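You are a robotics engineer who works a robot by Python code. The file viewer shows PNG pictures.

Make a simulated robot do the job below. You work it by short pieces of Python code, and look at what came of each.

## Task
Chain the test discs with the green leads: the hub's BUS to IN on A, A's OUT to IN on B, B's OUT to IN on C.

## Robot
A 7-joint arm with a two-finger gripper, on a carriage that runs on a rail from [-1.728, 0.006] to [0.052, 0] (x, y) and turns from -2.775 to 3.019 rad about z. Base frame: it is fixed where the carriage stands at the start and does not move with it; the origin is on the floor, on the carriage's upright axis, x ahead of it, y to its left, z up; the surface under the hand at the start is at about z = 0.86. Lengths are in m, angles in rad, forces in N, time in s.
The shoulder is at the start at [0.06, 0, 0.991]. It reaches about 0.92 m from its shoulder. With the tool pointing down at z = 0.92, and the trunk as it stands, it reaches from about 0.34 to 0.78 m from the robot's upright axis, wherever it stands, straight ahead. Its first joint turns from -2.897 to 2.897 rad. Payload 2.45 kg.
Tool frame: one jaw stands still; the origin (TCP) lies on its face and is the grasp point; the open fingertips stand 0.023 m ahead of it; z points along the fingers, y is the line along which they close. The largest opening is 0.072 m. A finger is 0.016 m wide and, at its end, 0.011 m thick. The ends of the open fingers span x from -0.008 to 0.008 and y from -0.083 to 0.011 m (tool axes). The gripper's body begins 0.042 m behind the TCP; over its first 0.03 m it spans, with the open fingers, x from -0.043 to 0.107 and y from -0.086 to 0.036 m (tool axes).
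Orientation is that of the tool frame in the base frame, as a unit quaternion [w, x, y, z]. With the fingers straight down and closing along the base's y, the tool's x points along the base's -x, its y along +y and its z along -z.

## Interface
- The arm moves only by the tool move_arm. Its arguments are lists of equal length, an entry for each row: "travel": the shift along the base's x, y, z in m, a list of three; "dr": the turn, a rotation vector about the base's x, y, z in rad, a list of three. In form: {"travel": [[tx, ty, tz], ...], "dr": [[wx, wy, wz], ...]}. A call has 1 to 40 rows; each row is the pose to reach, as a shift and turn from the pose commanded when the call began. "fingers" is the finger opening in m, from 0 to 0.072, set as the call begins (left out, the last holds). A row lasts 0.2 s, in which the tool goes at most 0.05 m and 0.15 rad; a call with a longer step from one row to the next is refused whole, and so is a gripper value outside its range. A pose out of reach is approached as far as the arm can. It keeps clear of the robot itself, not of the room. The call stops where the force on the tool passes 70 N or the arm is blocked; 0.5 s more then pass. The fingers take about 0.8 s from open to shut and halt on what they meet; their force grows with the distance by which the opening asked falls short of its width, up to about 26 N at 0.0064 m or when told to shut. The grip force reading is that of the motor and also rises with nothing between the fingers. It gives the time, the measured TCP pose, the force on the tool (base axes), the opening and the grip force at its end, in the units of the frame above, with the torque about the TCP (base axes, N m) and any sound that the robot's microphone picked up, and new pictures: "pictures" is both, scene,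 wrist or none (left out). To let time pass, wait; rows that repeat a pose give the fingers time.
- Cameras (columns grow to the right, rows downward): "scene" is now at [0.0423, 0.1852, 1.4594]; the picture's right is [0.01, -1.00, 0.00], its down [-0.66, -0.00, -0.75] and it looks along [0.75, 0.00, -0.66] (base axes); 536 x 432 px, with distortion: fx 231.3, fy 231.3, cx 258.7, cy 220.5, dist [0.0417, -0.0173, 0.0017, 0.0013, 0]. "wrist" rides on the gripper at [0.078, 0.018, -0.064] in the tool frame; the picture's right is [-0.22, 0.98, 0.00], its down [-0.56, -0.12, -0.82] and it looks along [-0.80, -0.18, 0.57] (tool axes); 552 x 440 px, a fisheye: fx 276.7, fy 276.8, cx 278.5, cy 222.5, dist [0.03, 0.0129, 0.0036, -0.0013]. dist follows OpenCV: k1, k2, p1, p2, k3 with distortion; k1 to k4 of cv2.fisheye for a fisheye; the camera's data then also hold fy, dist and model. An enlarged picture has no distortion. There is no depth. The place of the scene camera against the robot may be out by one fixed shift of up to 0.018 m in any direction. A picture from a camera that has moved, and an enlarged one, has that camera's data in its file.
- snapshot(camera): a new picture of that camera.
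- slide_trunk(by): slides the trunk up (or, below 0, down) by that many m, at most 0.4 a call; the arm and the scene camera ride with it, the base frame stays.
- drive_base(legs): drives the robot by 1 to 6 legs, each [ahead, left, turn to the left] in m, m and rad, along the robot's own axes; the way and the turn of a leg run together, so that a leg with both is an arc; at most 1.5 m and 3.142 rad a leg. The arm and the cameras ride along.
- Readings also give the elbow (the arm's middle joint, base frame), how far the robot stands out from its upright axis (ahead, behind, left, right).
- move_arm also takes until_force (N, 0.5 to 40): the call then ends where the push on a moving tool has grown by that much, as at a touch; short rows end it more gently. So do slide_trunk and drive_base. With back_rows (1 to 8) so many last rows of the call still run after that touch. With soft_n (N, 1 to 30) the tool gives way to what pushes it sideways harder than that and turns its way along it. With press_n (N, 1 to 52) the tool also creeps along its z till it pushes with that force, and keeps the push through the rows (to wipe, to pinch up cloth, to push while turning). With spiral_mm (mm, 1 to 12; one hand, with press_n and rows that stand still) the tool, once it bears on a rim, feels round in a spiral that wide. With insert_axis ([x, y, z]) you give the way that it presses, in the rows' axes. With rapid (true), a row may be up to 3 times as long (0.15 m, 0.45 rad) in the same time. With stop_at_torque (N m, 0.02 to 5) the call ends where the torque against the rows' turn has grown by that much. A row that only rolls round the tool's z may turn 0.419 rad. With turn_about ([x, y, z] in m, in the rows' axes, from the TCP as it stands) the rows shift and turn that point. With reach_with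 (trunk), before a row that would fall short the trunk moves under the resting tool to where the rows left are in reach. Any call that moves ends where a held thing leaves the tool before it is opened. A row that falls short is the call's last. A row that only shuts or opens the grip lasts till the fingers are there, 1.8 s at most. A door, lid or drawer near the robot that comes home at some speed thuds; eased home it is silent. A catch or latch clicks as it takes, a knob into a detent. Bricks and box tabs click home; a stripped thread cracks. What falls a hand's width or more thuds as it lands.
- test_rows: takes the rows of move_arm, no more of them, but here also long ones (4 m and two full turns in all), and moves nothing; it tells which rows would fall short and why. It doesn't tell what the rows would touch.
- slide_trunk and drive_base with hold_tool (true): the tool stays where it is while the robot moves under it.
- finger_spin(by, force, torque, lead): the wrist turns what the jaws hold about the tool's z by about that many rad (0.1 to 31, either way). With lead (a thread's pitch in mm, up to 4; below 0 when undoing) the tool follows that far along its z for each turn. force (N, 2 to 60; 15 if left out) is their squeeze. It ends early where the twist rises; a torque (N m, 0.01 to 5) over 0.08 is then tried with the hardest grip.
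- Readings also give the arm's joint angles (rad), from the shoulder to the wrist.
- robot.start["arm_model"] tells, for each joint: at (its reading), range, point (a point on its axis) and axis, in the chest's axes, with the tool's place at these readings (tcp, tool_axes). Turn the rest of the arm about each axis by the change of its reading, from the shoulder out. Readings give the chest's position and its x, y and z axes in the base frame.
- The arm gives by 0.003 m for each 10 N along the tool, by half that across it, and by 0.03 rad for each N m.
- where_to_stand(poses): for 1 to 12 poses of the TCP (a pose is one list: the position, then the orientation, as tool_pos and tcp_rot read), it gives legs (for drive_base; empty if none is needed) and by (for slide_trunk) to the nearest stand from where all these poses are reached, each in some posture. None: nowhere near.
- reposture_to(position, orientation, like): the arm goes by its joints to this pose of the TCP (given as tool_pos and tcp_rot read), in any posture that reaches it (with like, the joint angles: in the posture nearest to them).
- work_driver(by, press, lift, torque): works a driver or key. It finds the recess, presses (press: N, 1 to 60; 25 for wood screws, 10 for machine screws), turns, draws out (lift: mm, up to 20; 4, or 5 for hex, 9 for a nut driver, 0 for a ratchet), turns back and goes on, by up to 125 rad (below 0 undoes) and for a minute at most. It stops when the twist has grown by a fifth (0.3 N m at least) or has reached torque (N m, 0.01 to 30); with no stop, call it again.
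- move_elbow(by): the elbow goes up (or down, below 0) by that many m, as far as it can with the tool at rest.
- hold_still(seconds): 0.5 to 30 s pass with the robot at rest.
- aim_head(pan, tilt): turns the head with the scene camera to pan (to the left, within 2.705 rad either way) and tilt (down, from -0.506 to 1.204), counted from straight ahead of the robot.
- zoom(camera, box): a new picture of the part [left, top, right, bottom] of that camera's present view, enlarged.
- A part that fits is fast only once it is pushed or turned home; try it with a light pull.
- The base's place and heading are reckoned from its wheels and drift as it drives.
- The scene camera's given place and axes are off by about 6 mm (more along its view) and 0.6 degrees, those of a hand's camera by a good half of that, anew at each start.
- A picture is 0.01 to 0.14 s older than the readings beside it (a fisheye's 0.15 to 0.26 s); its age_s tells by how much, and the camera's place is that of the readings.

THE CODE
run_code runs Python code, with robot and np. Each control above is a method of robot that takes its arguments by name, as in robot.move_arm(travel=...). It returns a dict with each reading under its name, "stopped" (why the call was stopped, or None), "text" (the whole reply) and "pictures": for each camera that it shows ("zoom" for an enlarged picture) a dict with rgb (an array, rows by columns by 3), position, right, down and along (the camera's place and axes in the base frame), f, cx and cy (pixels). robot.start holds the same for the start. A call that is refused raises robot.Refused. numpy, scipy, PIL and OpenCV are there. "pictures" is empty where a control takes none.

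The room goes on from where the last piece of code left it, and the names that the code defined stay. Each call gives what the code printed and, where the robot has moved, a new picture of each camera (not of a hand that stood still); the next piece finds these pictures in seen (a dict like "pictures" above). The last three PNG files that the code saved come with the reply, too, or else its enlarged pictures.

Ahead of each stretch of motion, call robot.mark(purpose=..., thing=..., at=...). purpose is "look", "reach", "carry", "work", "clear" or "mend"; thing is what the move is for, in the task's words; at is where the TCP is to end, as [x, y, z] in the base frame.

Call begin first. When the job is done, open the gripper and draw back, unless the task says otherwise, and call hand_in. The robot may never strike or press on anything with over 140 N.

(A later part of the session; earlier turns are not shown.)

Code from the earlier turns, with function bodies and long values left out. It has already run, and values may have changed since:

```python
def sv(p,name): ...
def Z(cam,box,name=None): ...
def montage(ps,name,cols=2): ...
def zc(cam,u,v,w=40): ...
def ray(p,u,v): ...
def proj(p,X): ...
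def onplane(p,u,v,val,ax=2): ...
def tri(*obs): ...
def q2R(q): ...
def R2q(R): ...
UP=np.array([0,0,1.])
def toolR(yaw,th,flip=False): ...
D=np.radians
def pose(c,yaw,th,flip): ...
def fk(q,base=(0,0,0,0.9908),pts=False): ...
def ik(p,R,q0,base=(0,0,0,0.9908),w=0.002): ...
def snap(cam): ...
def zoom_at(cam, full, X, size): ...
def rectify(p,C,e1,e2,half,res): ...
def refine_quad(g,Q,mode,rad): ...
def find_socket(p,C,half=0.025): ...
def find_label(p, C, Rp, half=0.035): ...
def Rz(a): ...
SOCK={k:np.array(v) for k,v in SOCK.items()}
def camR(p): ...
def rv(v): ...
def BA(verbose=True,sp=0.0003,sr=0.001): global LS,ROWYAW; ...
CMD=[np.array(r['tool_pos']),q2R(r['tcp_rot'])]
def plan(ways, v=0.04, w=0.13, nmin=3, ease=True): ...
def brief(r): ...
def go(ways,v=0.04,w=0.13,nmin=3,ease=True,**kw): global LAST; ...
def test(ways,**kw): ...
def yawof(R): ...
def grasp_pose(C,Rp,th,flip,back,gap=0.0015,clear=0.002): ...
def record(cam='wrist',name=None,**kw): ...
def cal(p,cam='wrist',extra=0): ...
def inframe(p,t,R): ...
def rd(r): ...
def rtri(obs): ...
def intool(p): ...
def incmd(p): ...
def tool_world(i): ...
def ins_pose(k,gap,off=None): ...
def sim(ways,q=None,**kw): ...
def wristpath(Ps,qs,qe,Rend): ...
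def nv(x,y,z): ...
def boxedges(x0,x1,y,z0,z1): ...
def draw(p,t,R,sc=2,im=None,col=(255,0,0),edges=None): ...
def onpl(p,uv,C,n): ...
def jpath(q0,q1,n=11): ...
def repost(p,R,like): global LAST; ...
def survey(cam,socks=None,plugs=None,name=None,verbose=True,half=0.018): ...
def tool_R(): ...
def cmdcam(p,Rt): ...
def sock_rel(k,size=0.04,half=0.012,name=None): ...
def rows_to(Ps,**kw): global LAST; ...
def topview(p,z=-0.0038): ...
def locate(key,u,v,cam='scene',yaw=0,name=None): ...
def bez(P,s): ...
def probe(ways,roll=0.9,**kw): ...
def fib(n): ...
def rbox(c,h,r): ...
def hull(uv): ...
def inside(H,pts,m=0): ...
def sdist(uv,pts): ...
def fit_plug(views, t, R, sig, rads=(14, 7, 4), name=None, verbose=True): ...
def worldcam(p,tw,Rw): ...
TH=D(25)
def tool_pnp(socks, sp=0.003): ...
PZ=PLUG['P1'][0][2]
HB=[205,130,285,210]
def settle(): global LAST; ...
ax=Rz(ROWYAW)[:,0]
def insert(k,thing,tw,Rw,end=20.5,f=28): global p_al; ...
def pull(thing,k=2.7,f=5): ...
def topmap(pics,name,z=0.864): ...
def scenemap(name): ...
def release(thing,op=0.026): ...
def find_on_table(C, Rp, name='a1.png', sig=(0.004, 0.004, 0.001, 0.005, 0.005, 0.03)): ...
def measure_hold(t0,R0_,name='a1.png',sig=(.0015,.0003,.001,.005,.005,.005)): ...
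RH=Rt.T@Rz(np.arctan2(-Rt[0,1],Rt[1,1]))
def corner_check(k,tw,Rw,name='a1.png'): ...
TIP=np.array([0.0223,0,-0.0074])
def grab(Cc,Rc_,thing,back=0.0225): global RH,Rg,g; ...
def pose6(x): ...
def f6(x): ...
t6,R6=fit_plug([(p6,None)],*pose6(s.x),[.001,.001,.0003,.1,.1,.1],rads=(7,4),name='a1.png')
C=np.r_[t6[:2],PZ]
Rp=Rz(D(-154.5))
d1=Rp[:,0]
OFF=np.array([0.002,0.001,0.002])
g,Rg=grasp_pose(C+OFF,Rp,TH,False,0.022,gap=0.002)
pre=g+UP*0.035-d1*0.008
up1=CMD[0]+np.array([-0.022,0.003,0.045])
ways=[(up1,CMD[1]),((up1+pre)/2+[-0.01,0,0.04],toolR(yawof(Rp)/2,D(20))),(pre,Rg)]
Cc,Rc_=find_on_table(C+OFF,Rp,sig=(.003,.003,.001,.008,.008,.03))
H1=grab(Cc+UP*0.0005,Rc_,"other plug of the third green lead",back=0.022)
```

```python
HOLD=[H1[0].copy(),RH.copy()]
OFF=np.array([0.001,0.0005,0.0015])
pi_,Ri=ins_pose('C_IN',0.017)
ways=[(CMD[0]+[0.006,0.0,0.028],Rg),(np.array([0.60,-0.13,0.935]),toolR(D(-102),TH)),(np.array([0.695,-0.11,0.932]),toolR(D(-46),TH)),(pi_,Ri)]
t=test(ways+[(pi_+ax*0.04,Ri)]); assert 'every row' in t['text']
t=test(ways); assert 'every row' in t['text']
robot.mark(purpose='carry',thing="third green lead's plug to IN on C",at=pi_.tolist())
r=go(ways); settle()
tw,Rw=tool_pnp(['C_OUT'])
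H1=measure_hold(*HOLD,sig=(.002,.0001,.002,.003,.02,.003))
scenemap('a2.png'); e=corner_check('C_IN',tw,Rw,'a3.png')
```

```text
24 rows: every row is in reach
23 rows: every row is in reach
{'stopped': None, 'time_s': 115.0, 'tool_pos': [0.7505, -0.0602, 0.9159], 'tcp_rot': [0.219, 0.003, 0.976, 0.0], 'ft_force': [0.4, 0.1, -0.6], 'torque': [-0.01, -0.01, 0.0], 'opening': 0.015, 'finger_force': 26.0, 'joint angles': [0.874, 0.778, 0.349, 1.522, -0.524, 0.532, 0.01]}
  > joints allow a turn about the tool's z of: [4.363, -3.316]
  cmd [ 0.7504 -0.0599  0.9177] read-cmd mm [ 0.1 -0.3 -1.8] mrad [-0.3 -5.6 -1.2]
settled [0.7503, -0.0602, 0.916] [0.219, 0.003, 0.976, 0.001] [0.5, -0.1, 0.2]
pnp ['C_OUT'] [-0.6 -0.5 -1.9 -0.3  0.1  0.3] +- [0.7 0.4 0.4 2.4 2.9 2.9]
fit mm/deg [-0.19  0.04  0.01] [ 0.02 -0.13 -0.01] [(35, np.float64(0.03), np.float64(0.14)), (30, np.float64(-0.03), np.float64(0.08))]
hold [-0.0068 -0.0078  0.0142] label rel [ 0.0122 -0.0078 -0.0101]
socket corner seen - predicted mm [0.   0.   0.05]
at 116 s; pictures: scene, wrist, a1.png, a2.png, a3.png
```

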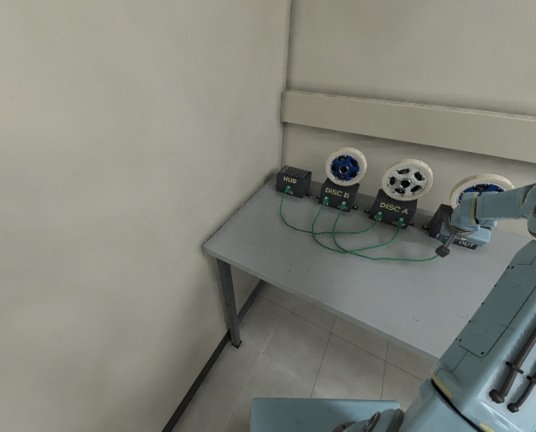

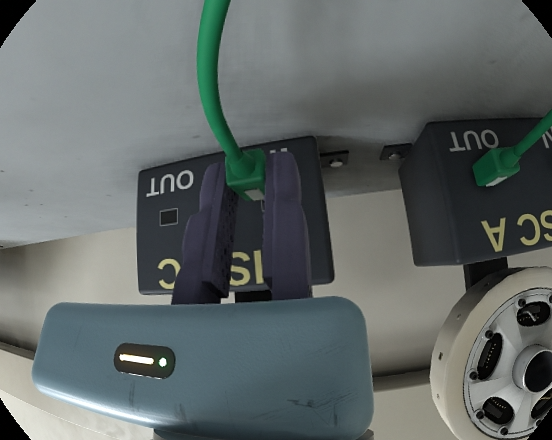

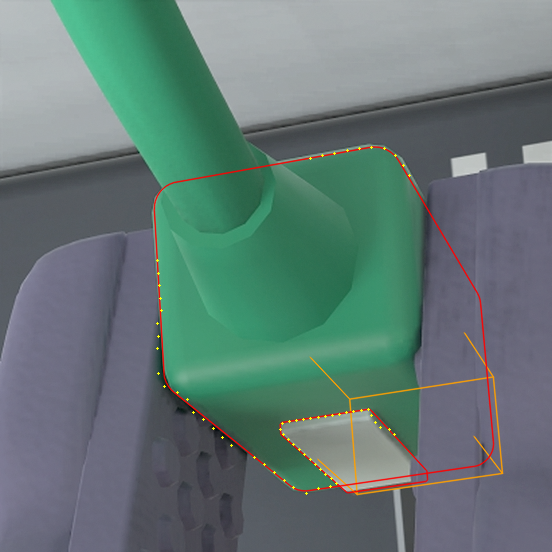

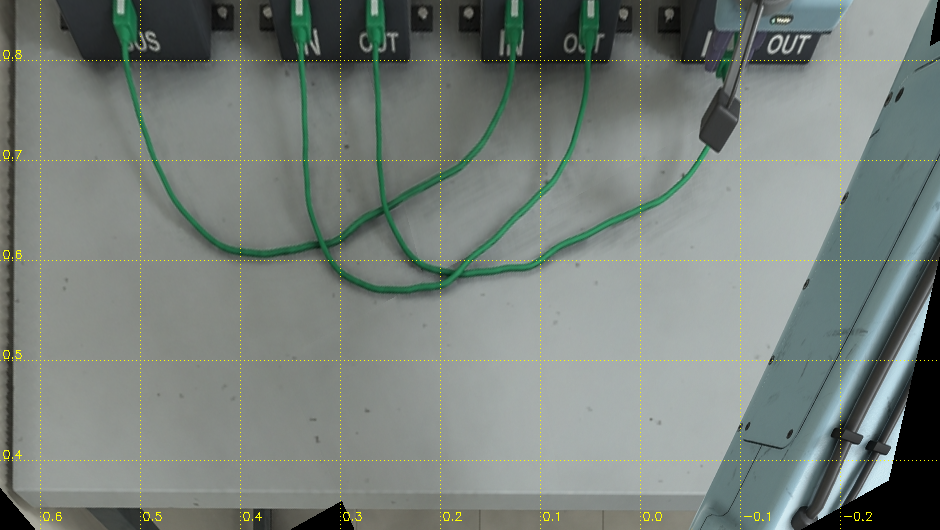

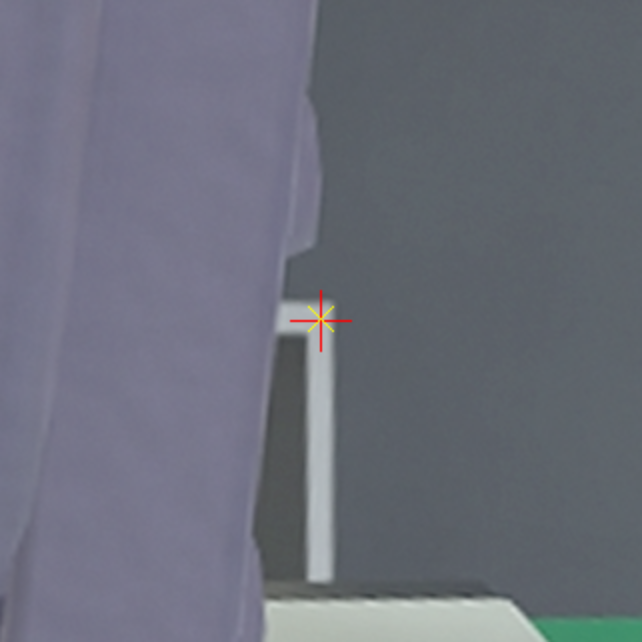

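```python
HOLD=[H1[0].copy(),H1[1].copy()]
r=insert('C_IN',"third green lead's plug into IN on C",tw-e,Rw,end=21.3)
if 'snap' in r['text'] and not r['stopped']:
    r=pull("light pull on the plug in IN on C",k=2.7,f=5.5)
    tw,Rw=tool_pnp(['C_OUT']); print('tip depth',(tw+Rw@(HOLD[0]+HOLD[1]@TIP)-SOCK['C_IN'])*1e3)
G3=Z('wrist',HB)
montage([draw(intool(G3),*HOLD,sc=1),zoom_at('scene',cal(snap('scene'),'scene'),SOCK['C_IN'],0.15)],'a1.png',2)
```

```text
socket - tip mm [16.73 -0.09  0.23] axis [ 1.     -0.0051  0.0059]
{'stopped': None, 'time_s': 118.8, 'tool_pos': [0.7804, -0.0608, 0.9173], 'tcp_rot': [0.211, 0.005, 0.977, 0.002], 'ft_force': [-20.8, 0.1, 2.5], 'torque': [-0.02, 0.27, -0.11], 'opening': 0.015, 'finger_force': 25.9, 'joint angles': [0.845, 0.853, 0.347, 1.354, -0.536, 0.656, -0.047]}
  > joints allow a turn about the tool's z of: [4.189, -3.316]
  > heard: snap
depth by reading [13.3 -0.8 -0.6]
{'stopped': None, 'time_s': 119.6, 'tool_pos': [0.78, -0.0609, 0.9169], 'tcp_rot': [0.218, 0.002, 0.976, 0.0], 'ft_force': [6.7, 0.0, -0.3], 'torque': [-0.01, -0.1, 0.01], 'opening': 0.015, 'finger_force': 25.4, 'joint angles': [0.85, 0.841, 0.347, 1.382, -0.532, 0.618, -0.037]}
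  > joints allow a turn about the tool's z of: [4.363, -3.316]
pnp ['C_OUT'] [ 1.1 -0.8 -1.7  0.2 -0.   0.2] +- [0.6 0.4 0.3 2.3 2.8 2.8]
tip depth [13.2337 -0.3428  0.1579]
at 120 s; pictures: scene, wrist, a1.png
```

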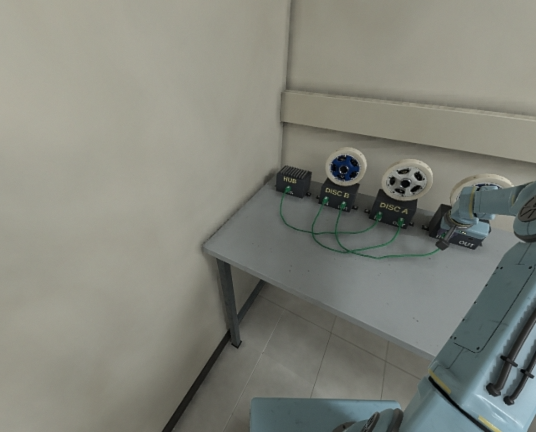

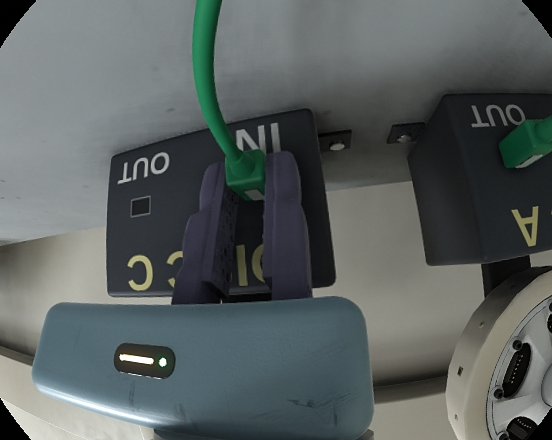

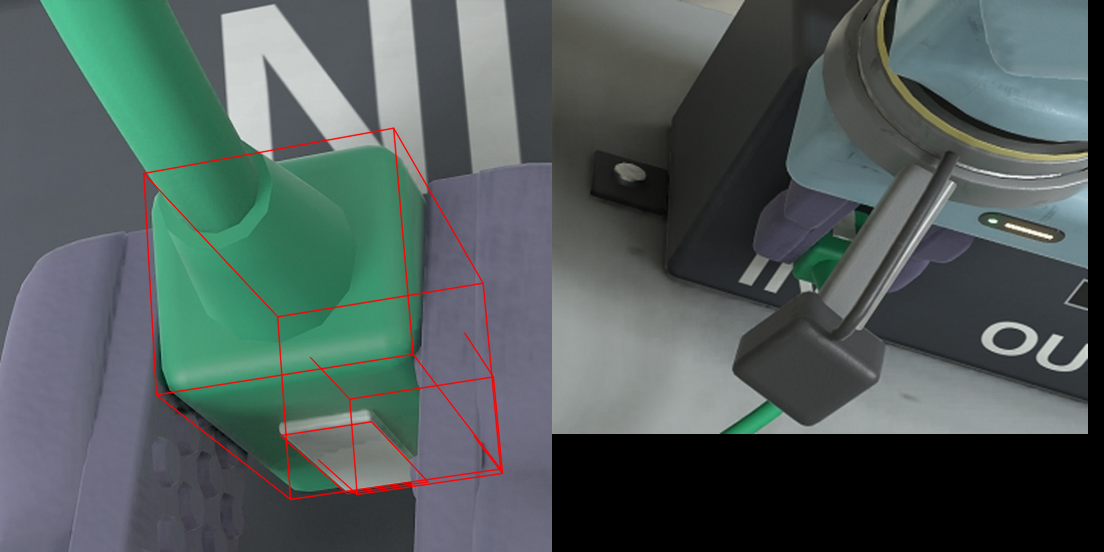

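```python
up1=CMD[0]+np.array([-0.022,0.003,0.045]); end=np.array([0.64,-0.07,1.09])
ways=[(up1,CMD[1]),(end,toolR(0,D(8)))]
t=test(ways); assert 'every row' in t['text']
r=release('plug in IN on C')
robot.mark(purpose='clear',thing='plug in IN on C',at=end.tolist())
r=go(ways,fingers=0.072); settle()
full=cal(snap('scene'),'scene'); ims=[]
for k in ('BUS','A_IN','A_OUT','B_IN','B_OUT','C_IN'):
    ims.append(zoom_at('scene',full,SOCK[k],0.08))
montage(ims,'a1.png',3)
full=cal(snap('wrist')); ims=[zoom_at('wrist',full,SOCK[k],0.07) for k in ('C_IN','A_OUT','A_IN','B_OUT')]
montage([i for i in ims if i],'a2.png',2)
scenemap('a3.png');
```

```text
7 rows: every row is in reach
{'stopped': None, 'time_s': 120.6, 'tool_pos': [0.7771, -0.0578, 0.9168], 'tcp_rot': [0.214, 0.001, 0.977, 0.001], 'ft_force': [-0.5, -0.8, -0.4], 'torque': [-0.03, 0.01, 0.01], 'opening': 0.0259, 'finger_force': 0.0, 'joint angles': [0.846, 0.838, 0.347, 1.391, -0.531, 0.621, -0.035]}
  > joints allow a turn about the tool's z of: [4.363, -3.316]
{'stopped': None, 'time_s': 122.3, 'tool_pos': [0.6372, -0.0681, 1.0885], 'tcp_rot': [0.07, 0.002, 0.998, 0.0], 'ft_force': [0.6, -0.4, -0.6], 'torque': [0.01, 0.01, -0.01], 'opening': 0.0721, 'finger_force': 0.0, 'joint angles': [0.965, 0.45, 0.398, 1.497, -0.532, 1.283, -0.393]}
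  > joints allow a turn about the tool's z of: [5.411, -2.967]
  cmd [ 0.64 -0.07  1.09] read-cmd mm [-2.8  1.9 -1.5] mrad [ 0.3 -0.4 -4. ]
settled [0.6377, -0.0681, 1.0882] [0.069, 0.002, 0.998, 0.0] [0.5, -0.1, -0.5]
at 123 s; pictures: scene, wrist, a1.png, a2.png, a3.png
```

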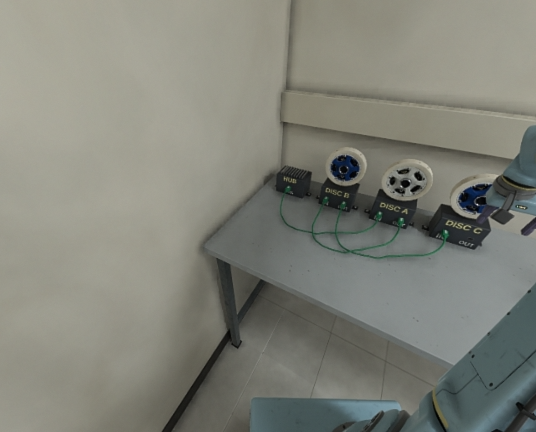

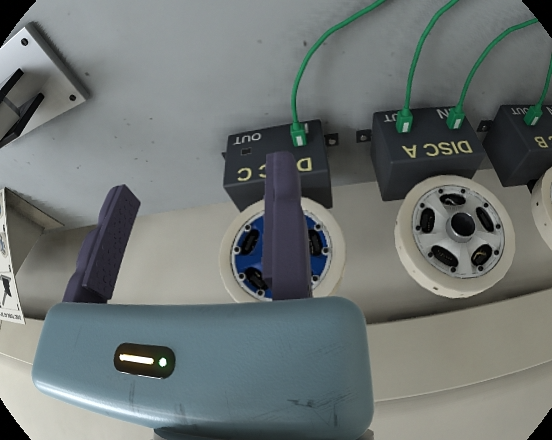

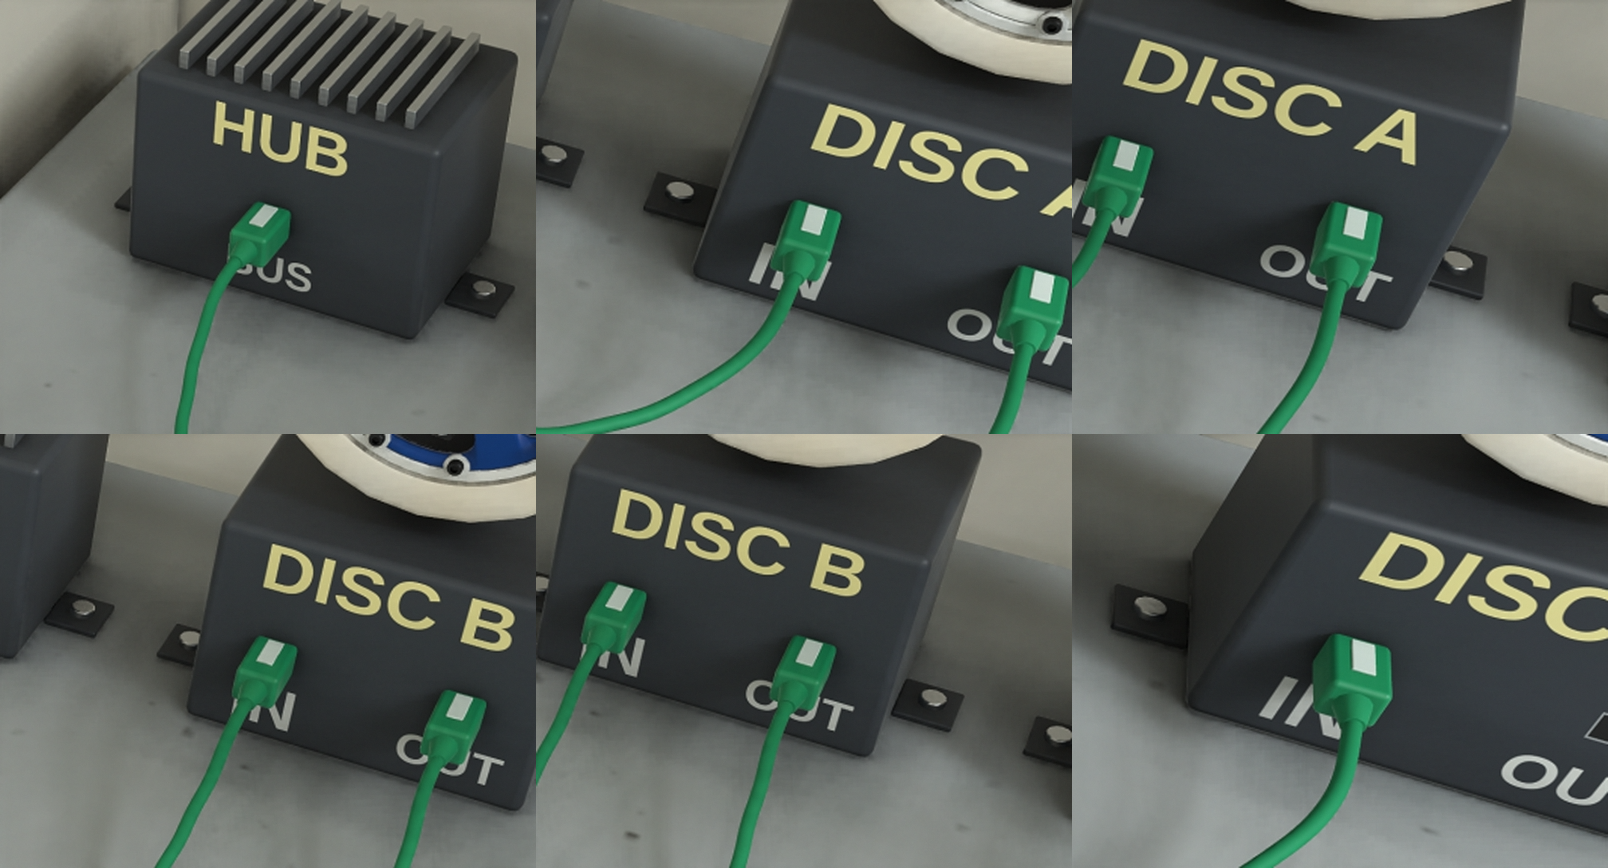

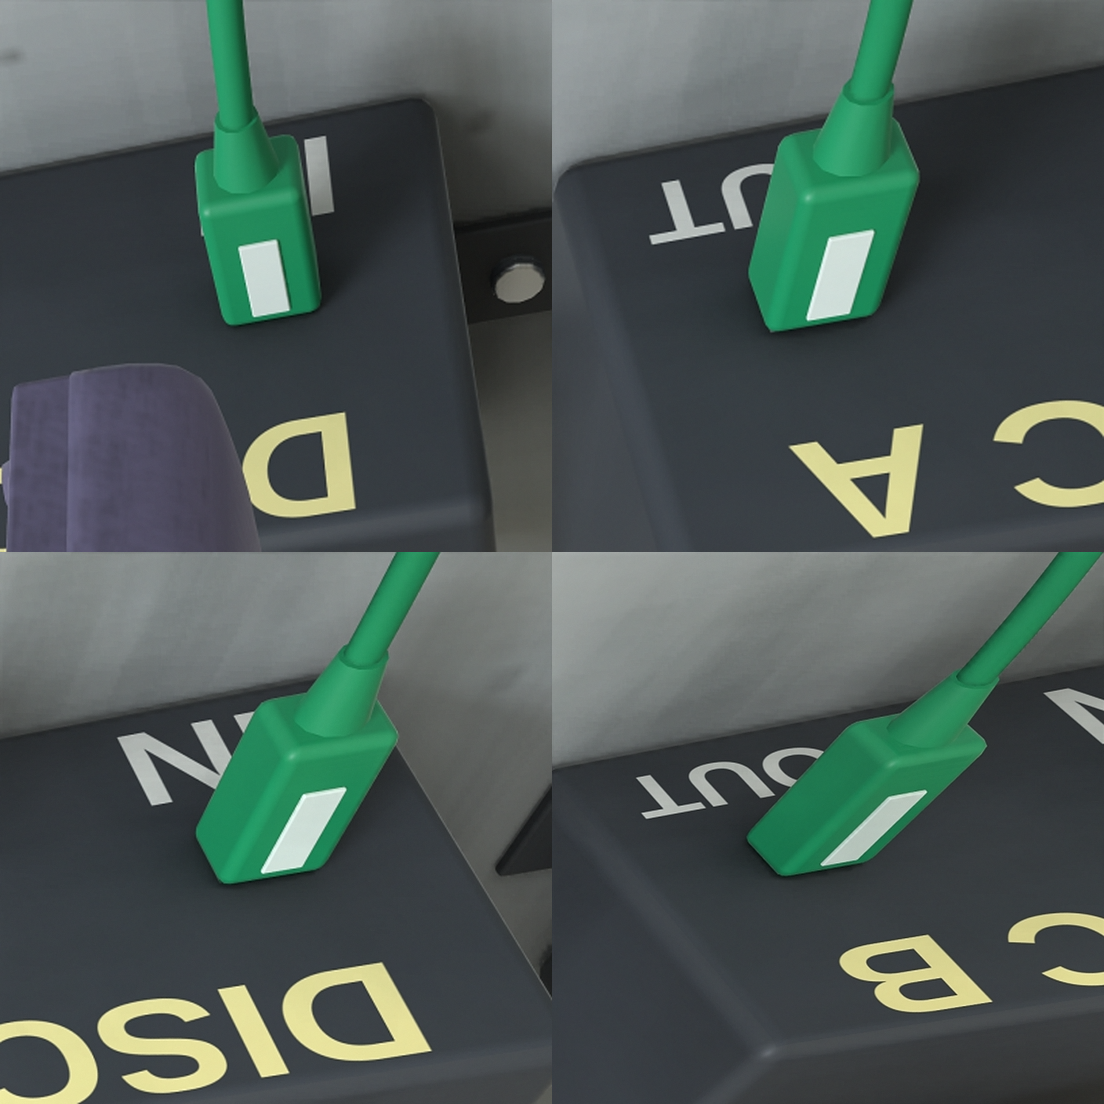

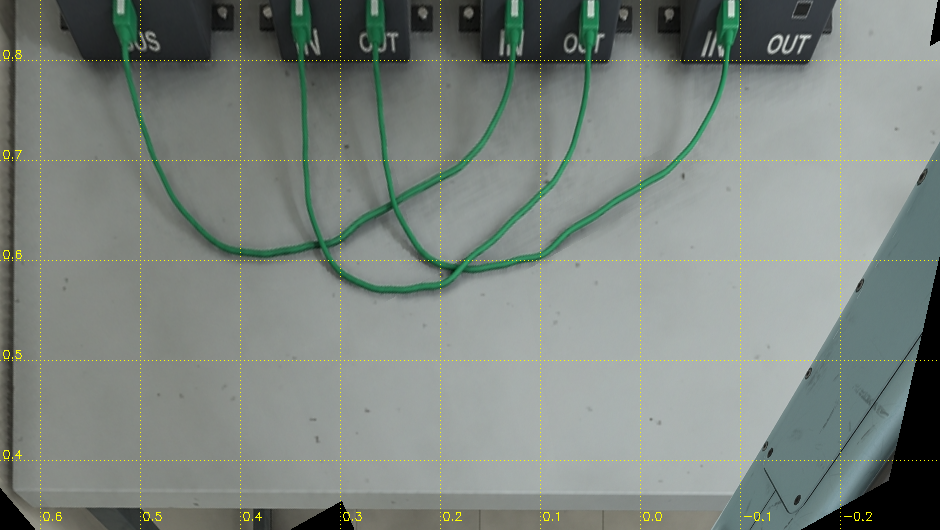

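Request:
hand_in()

```text
Handed in.
```

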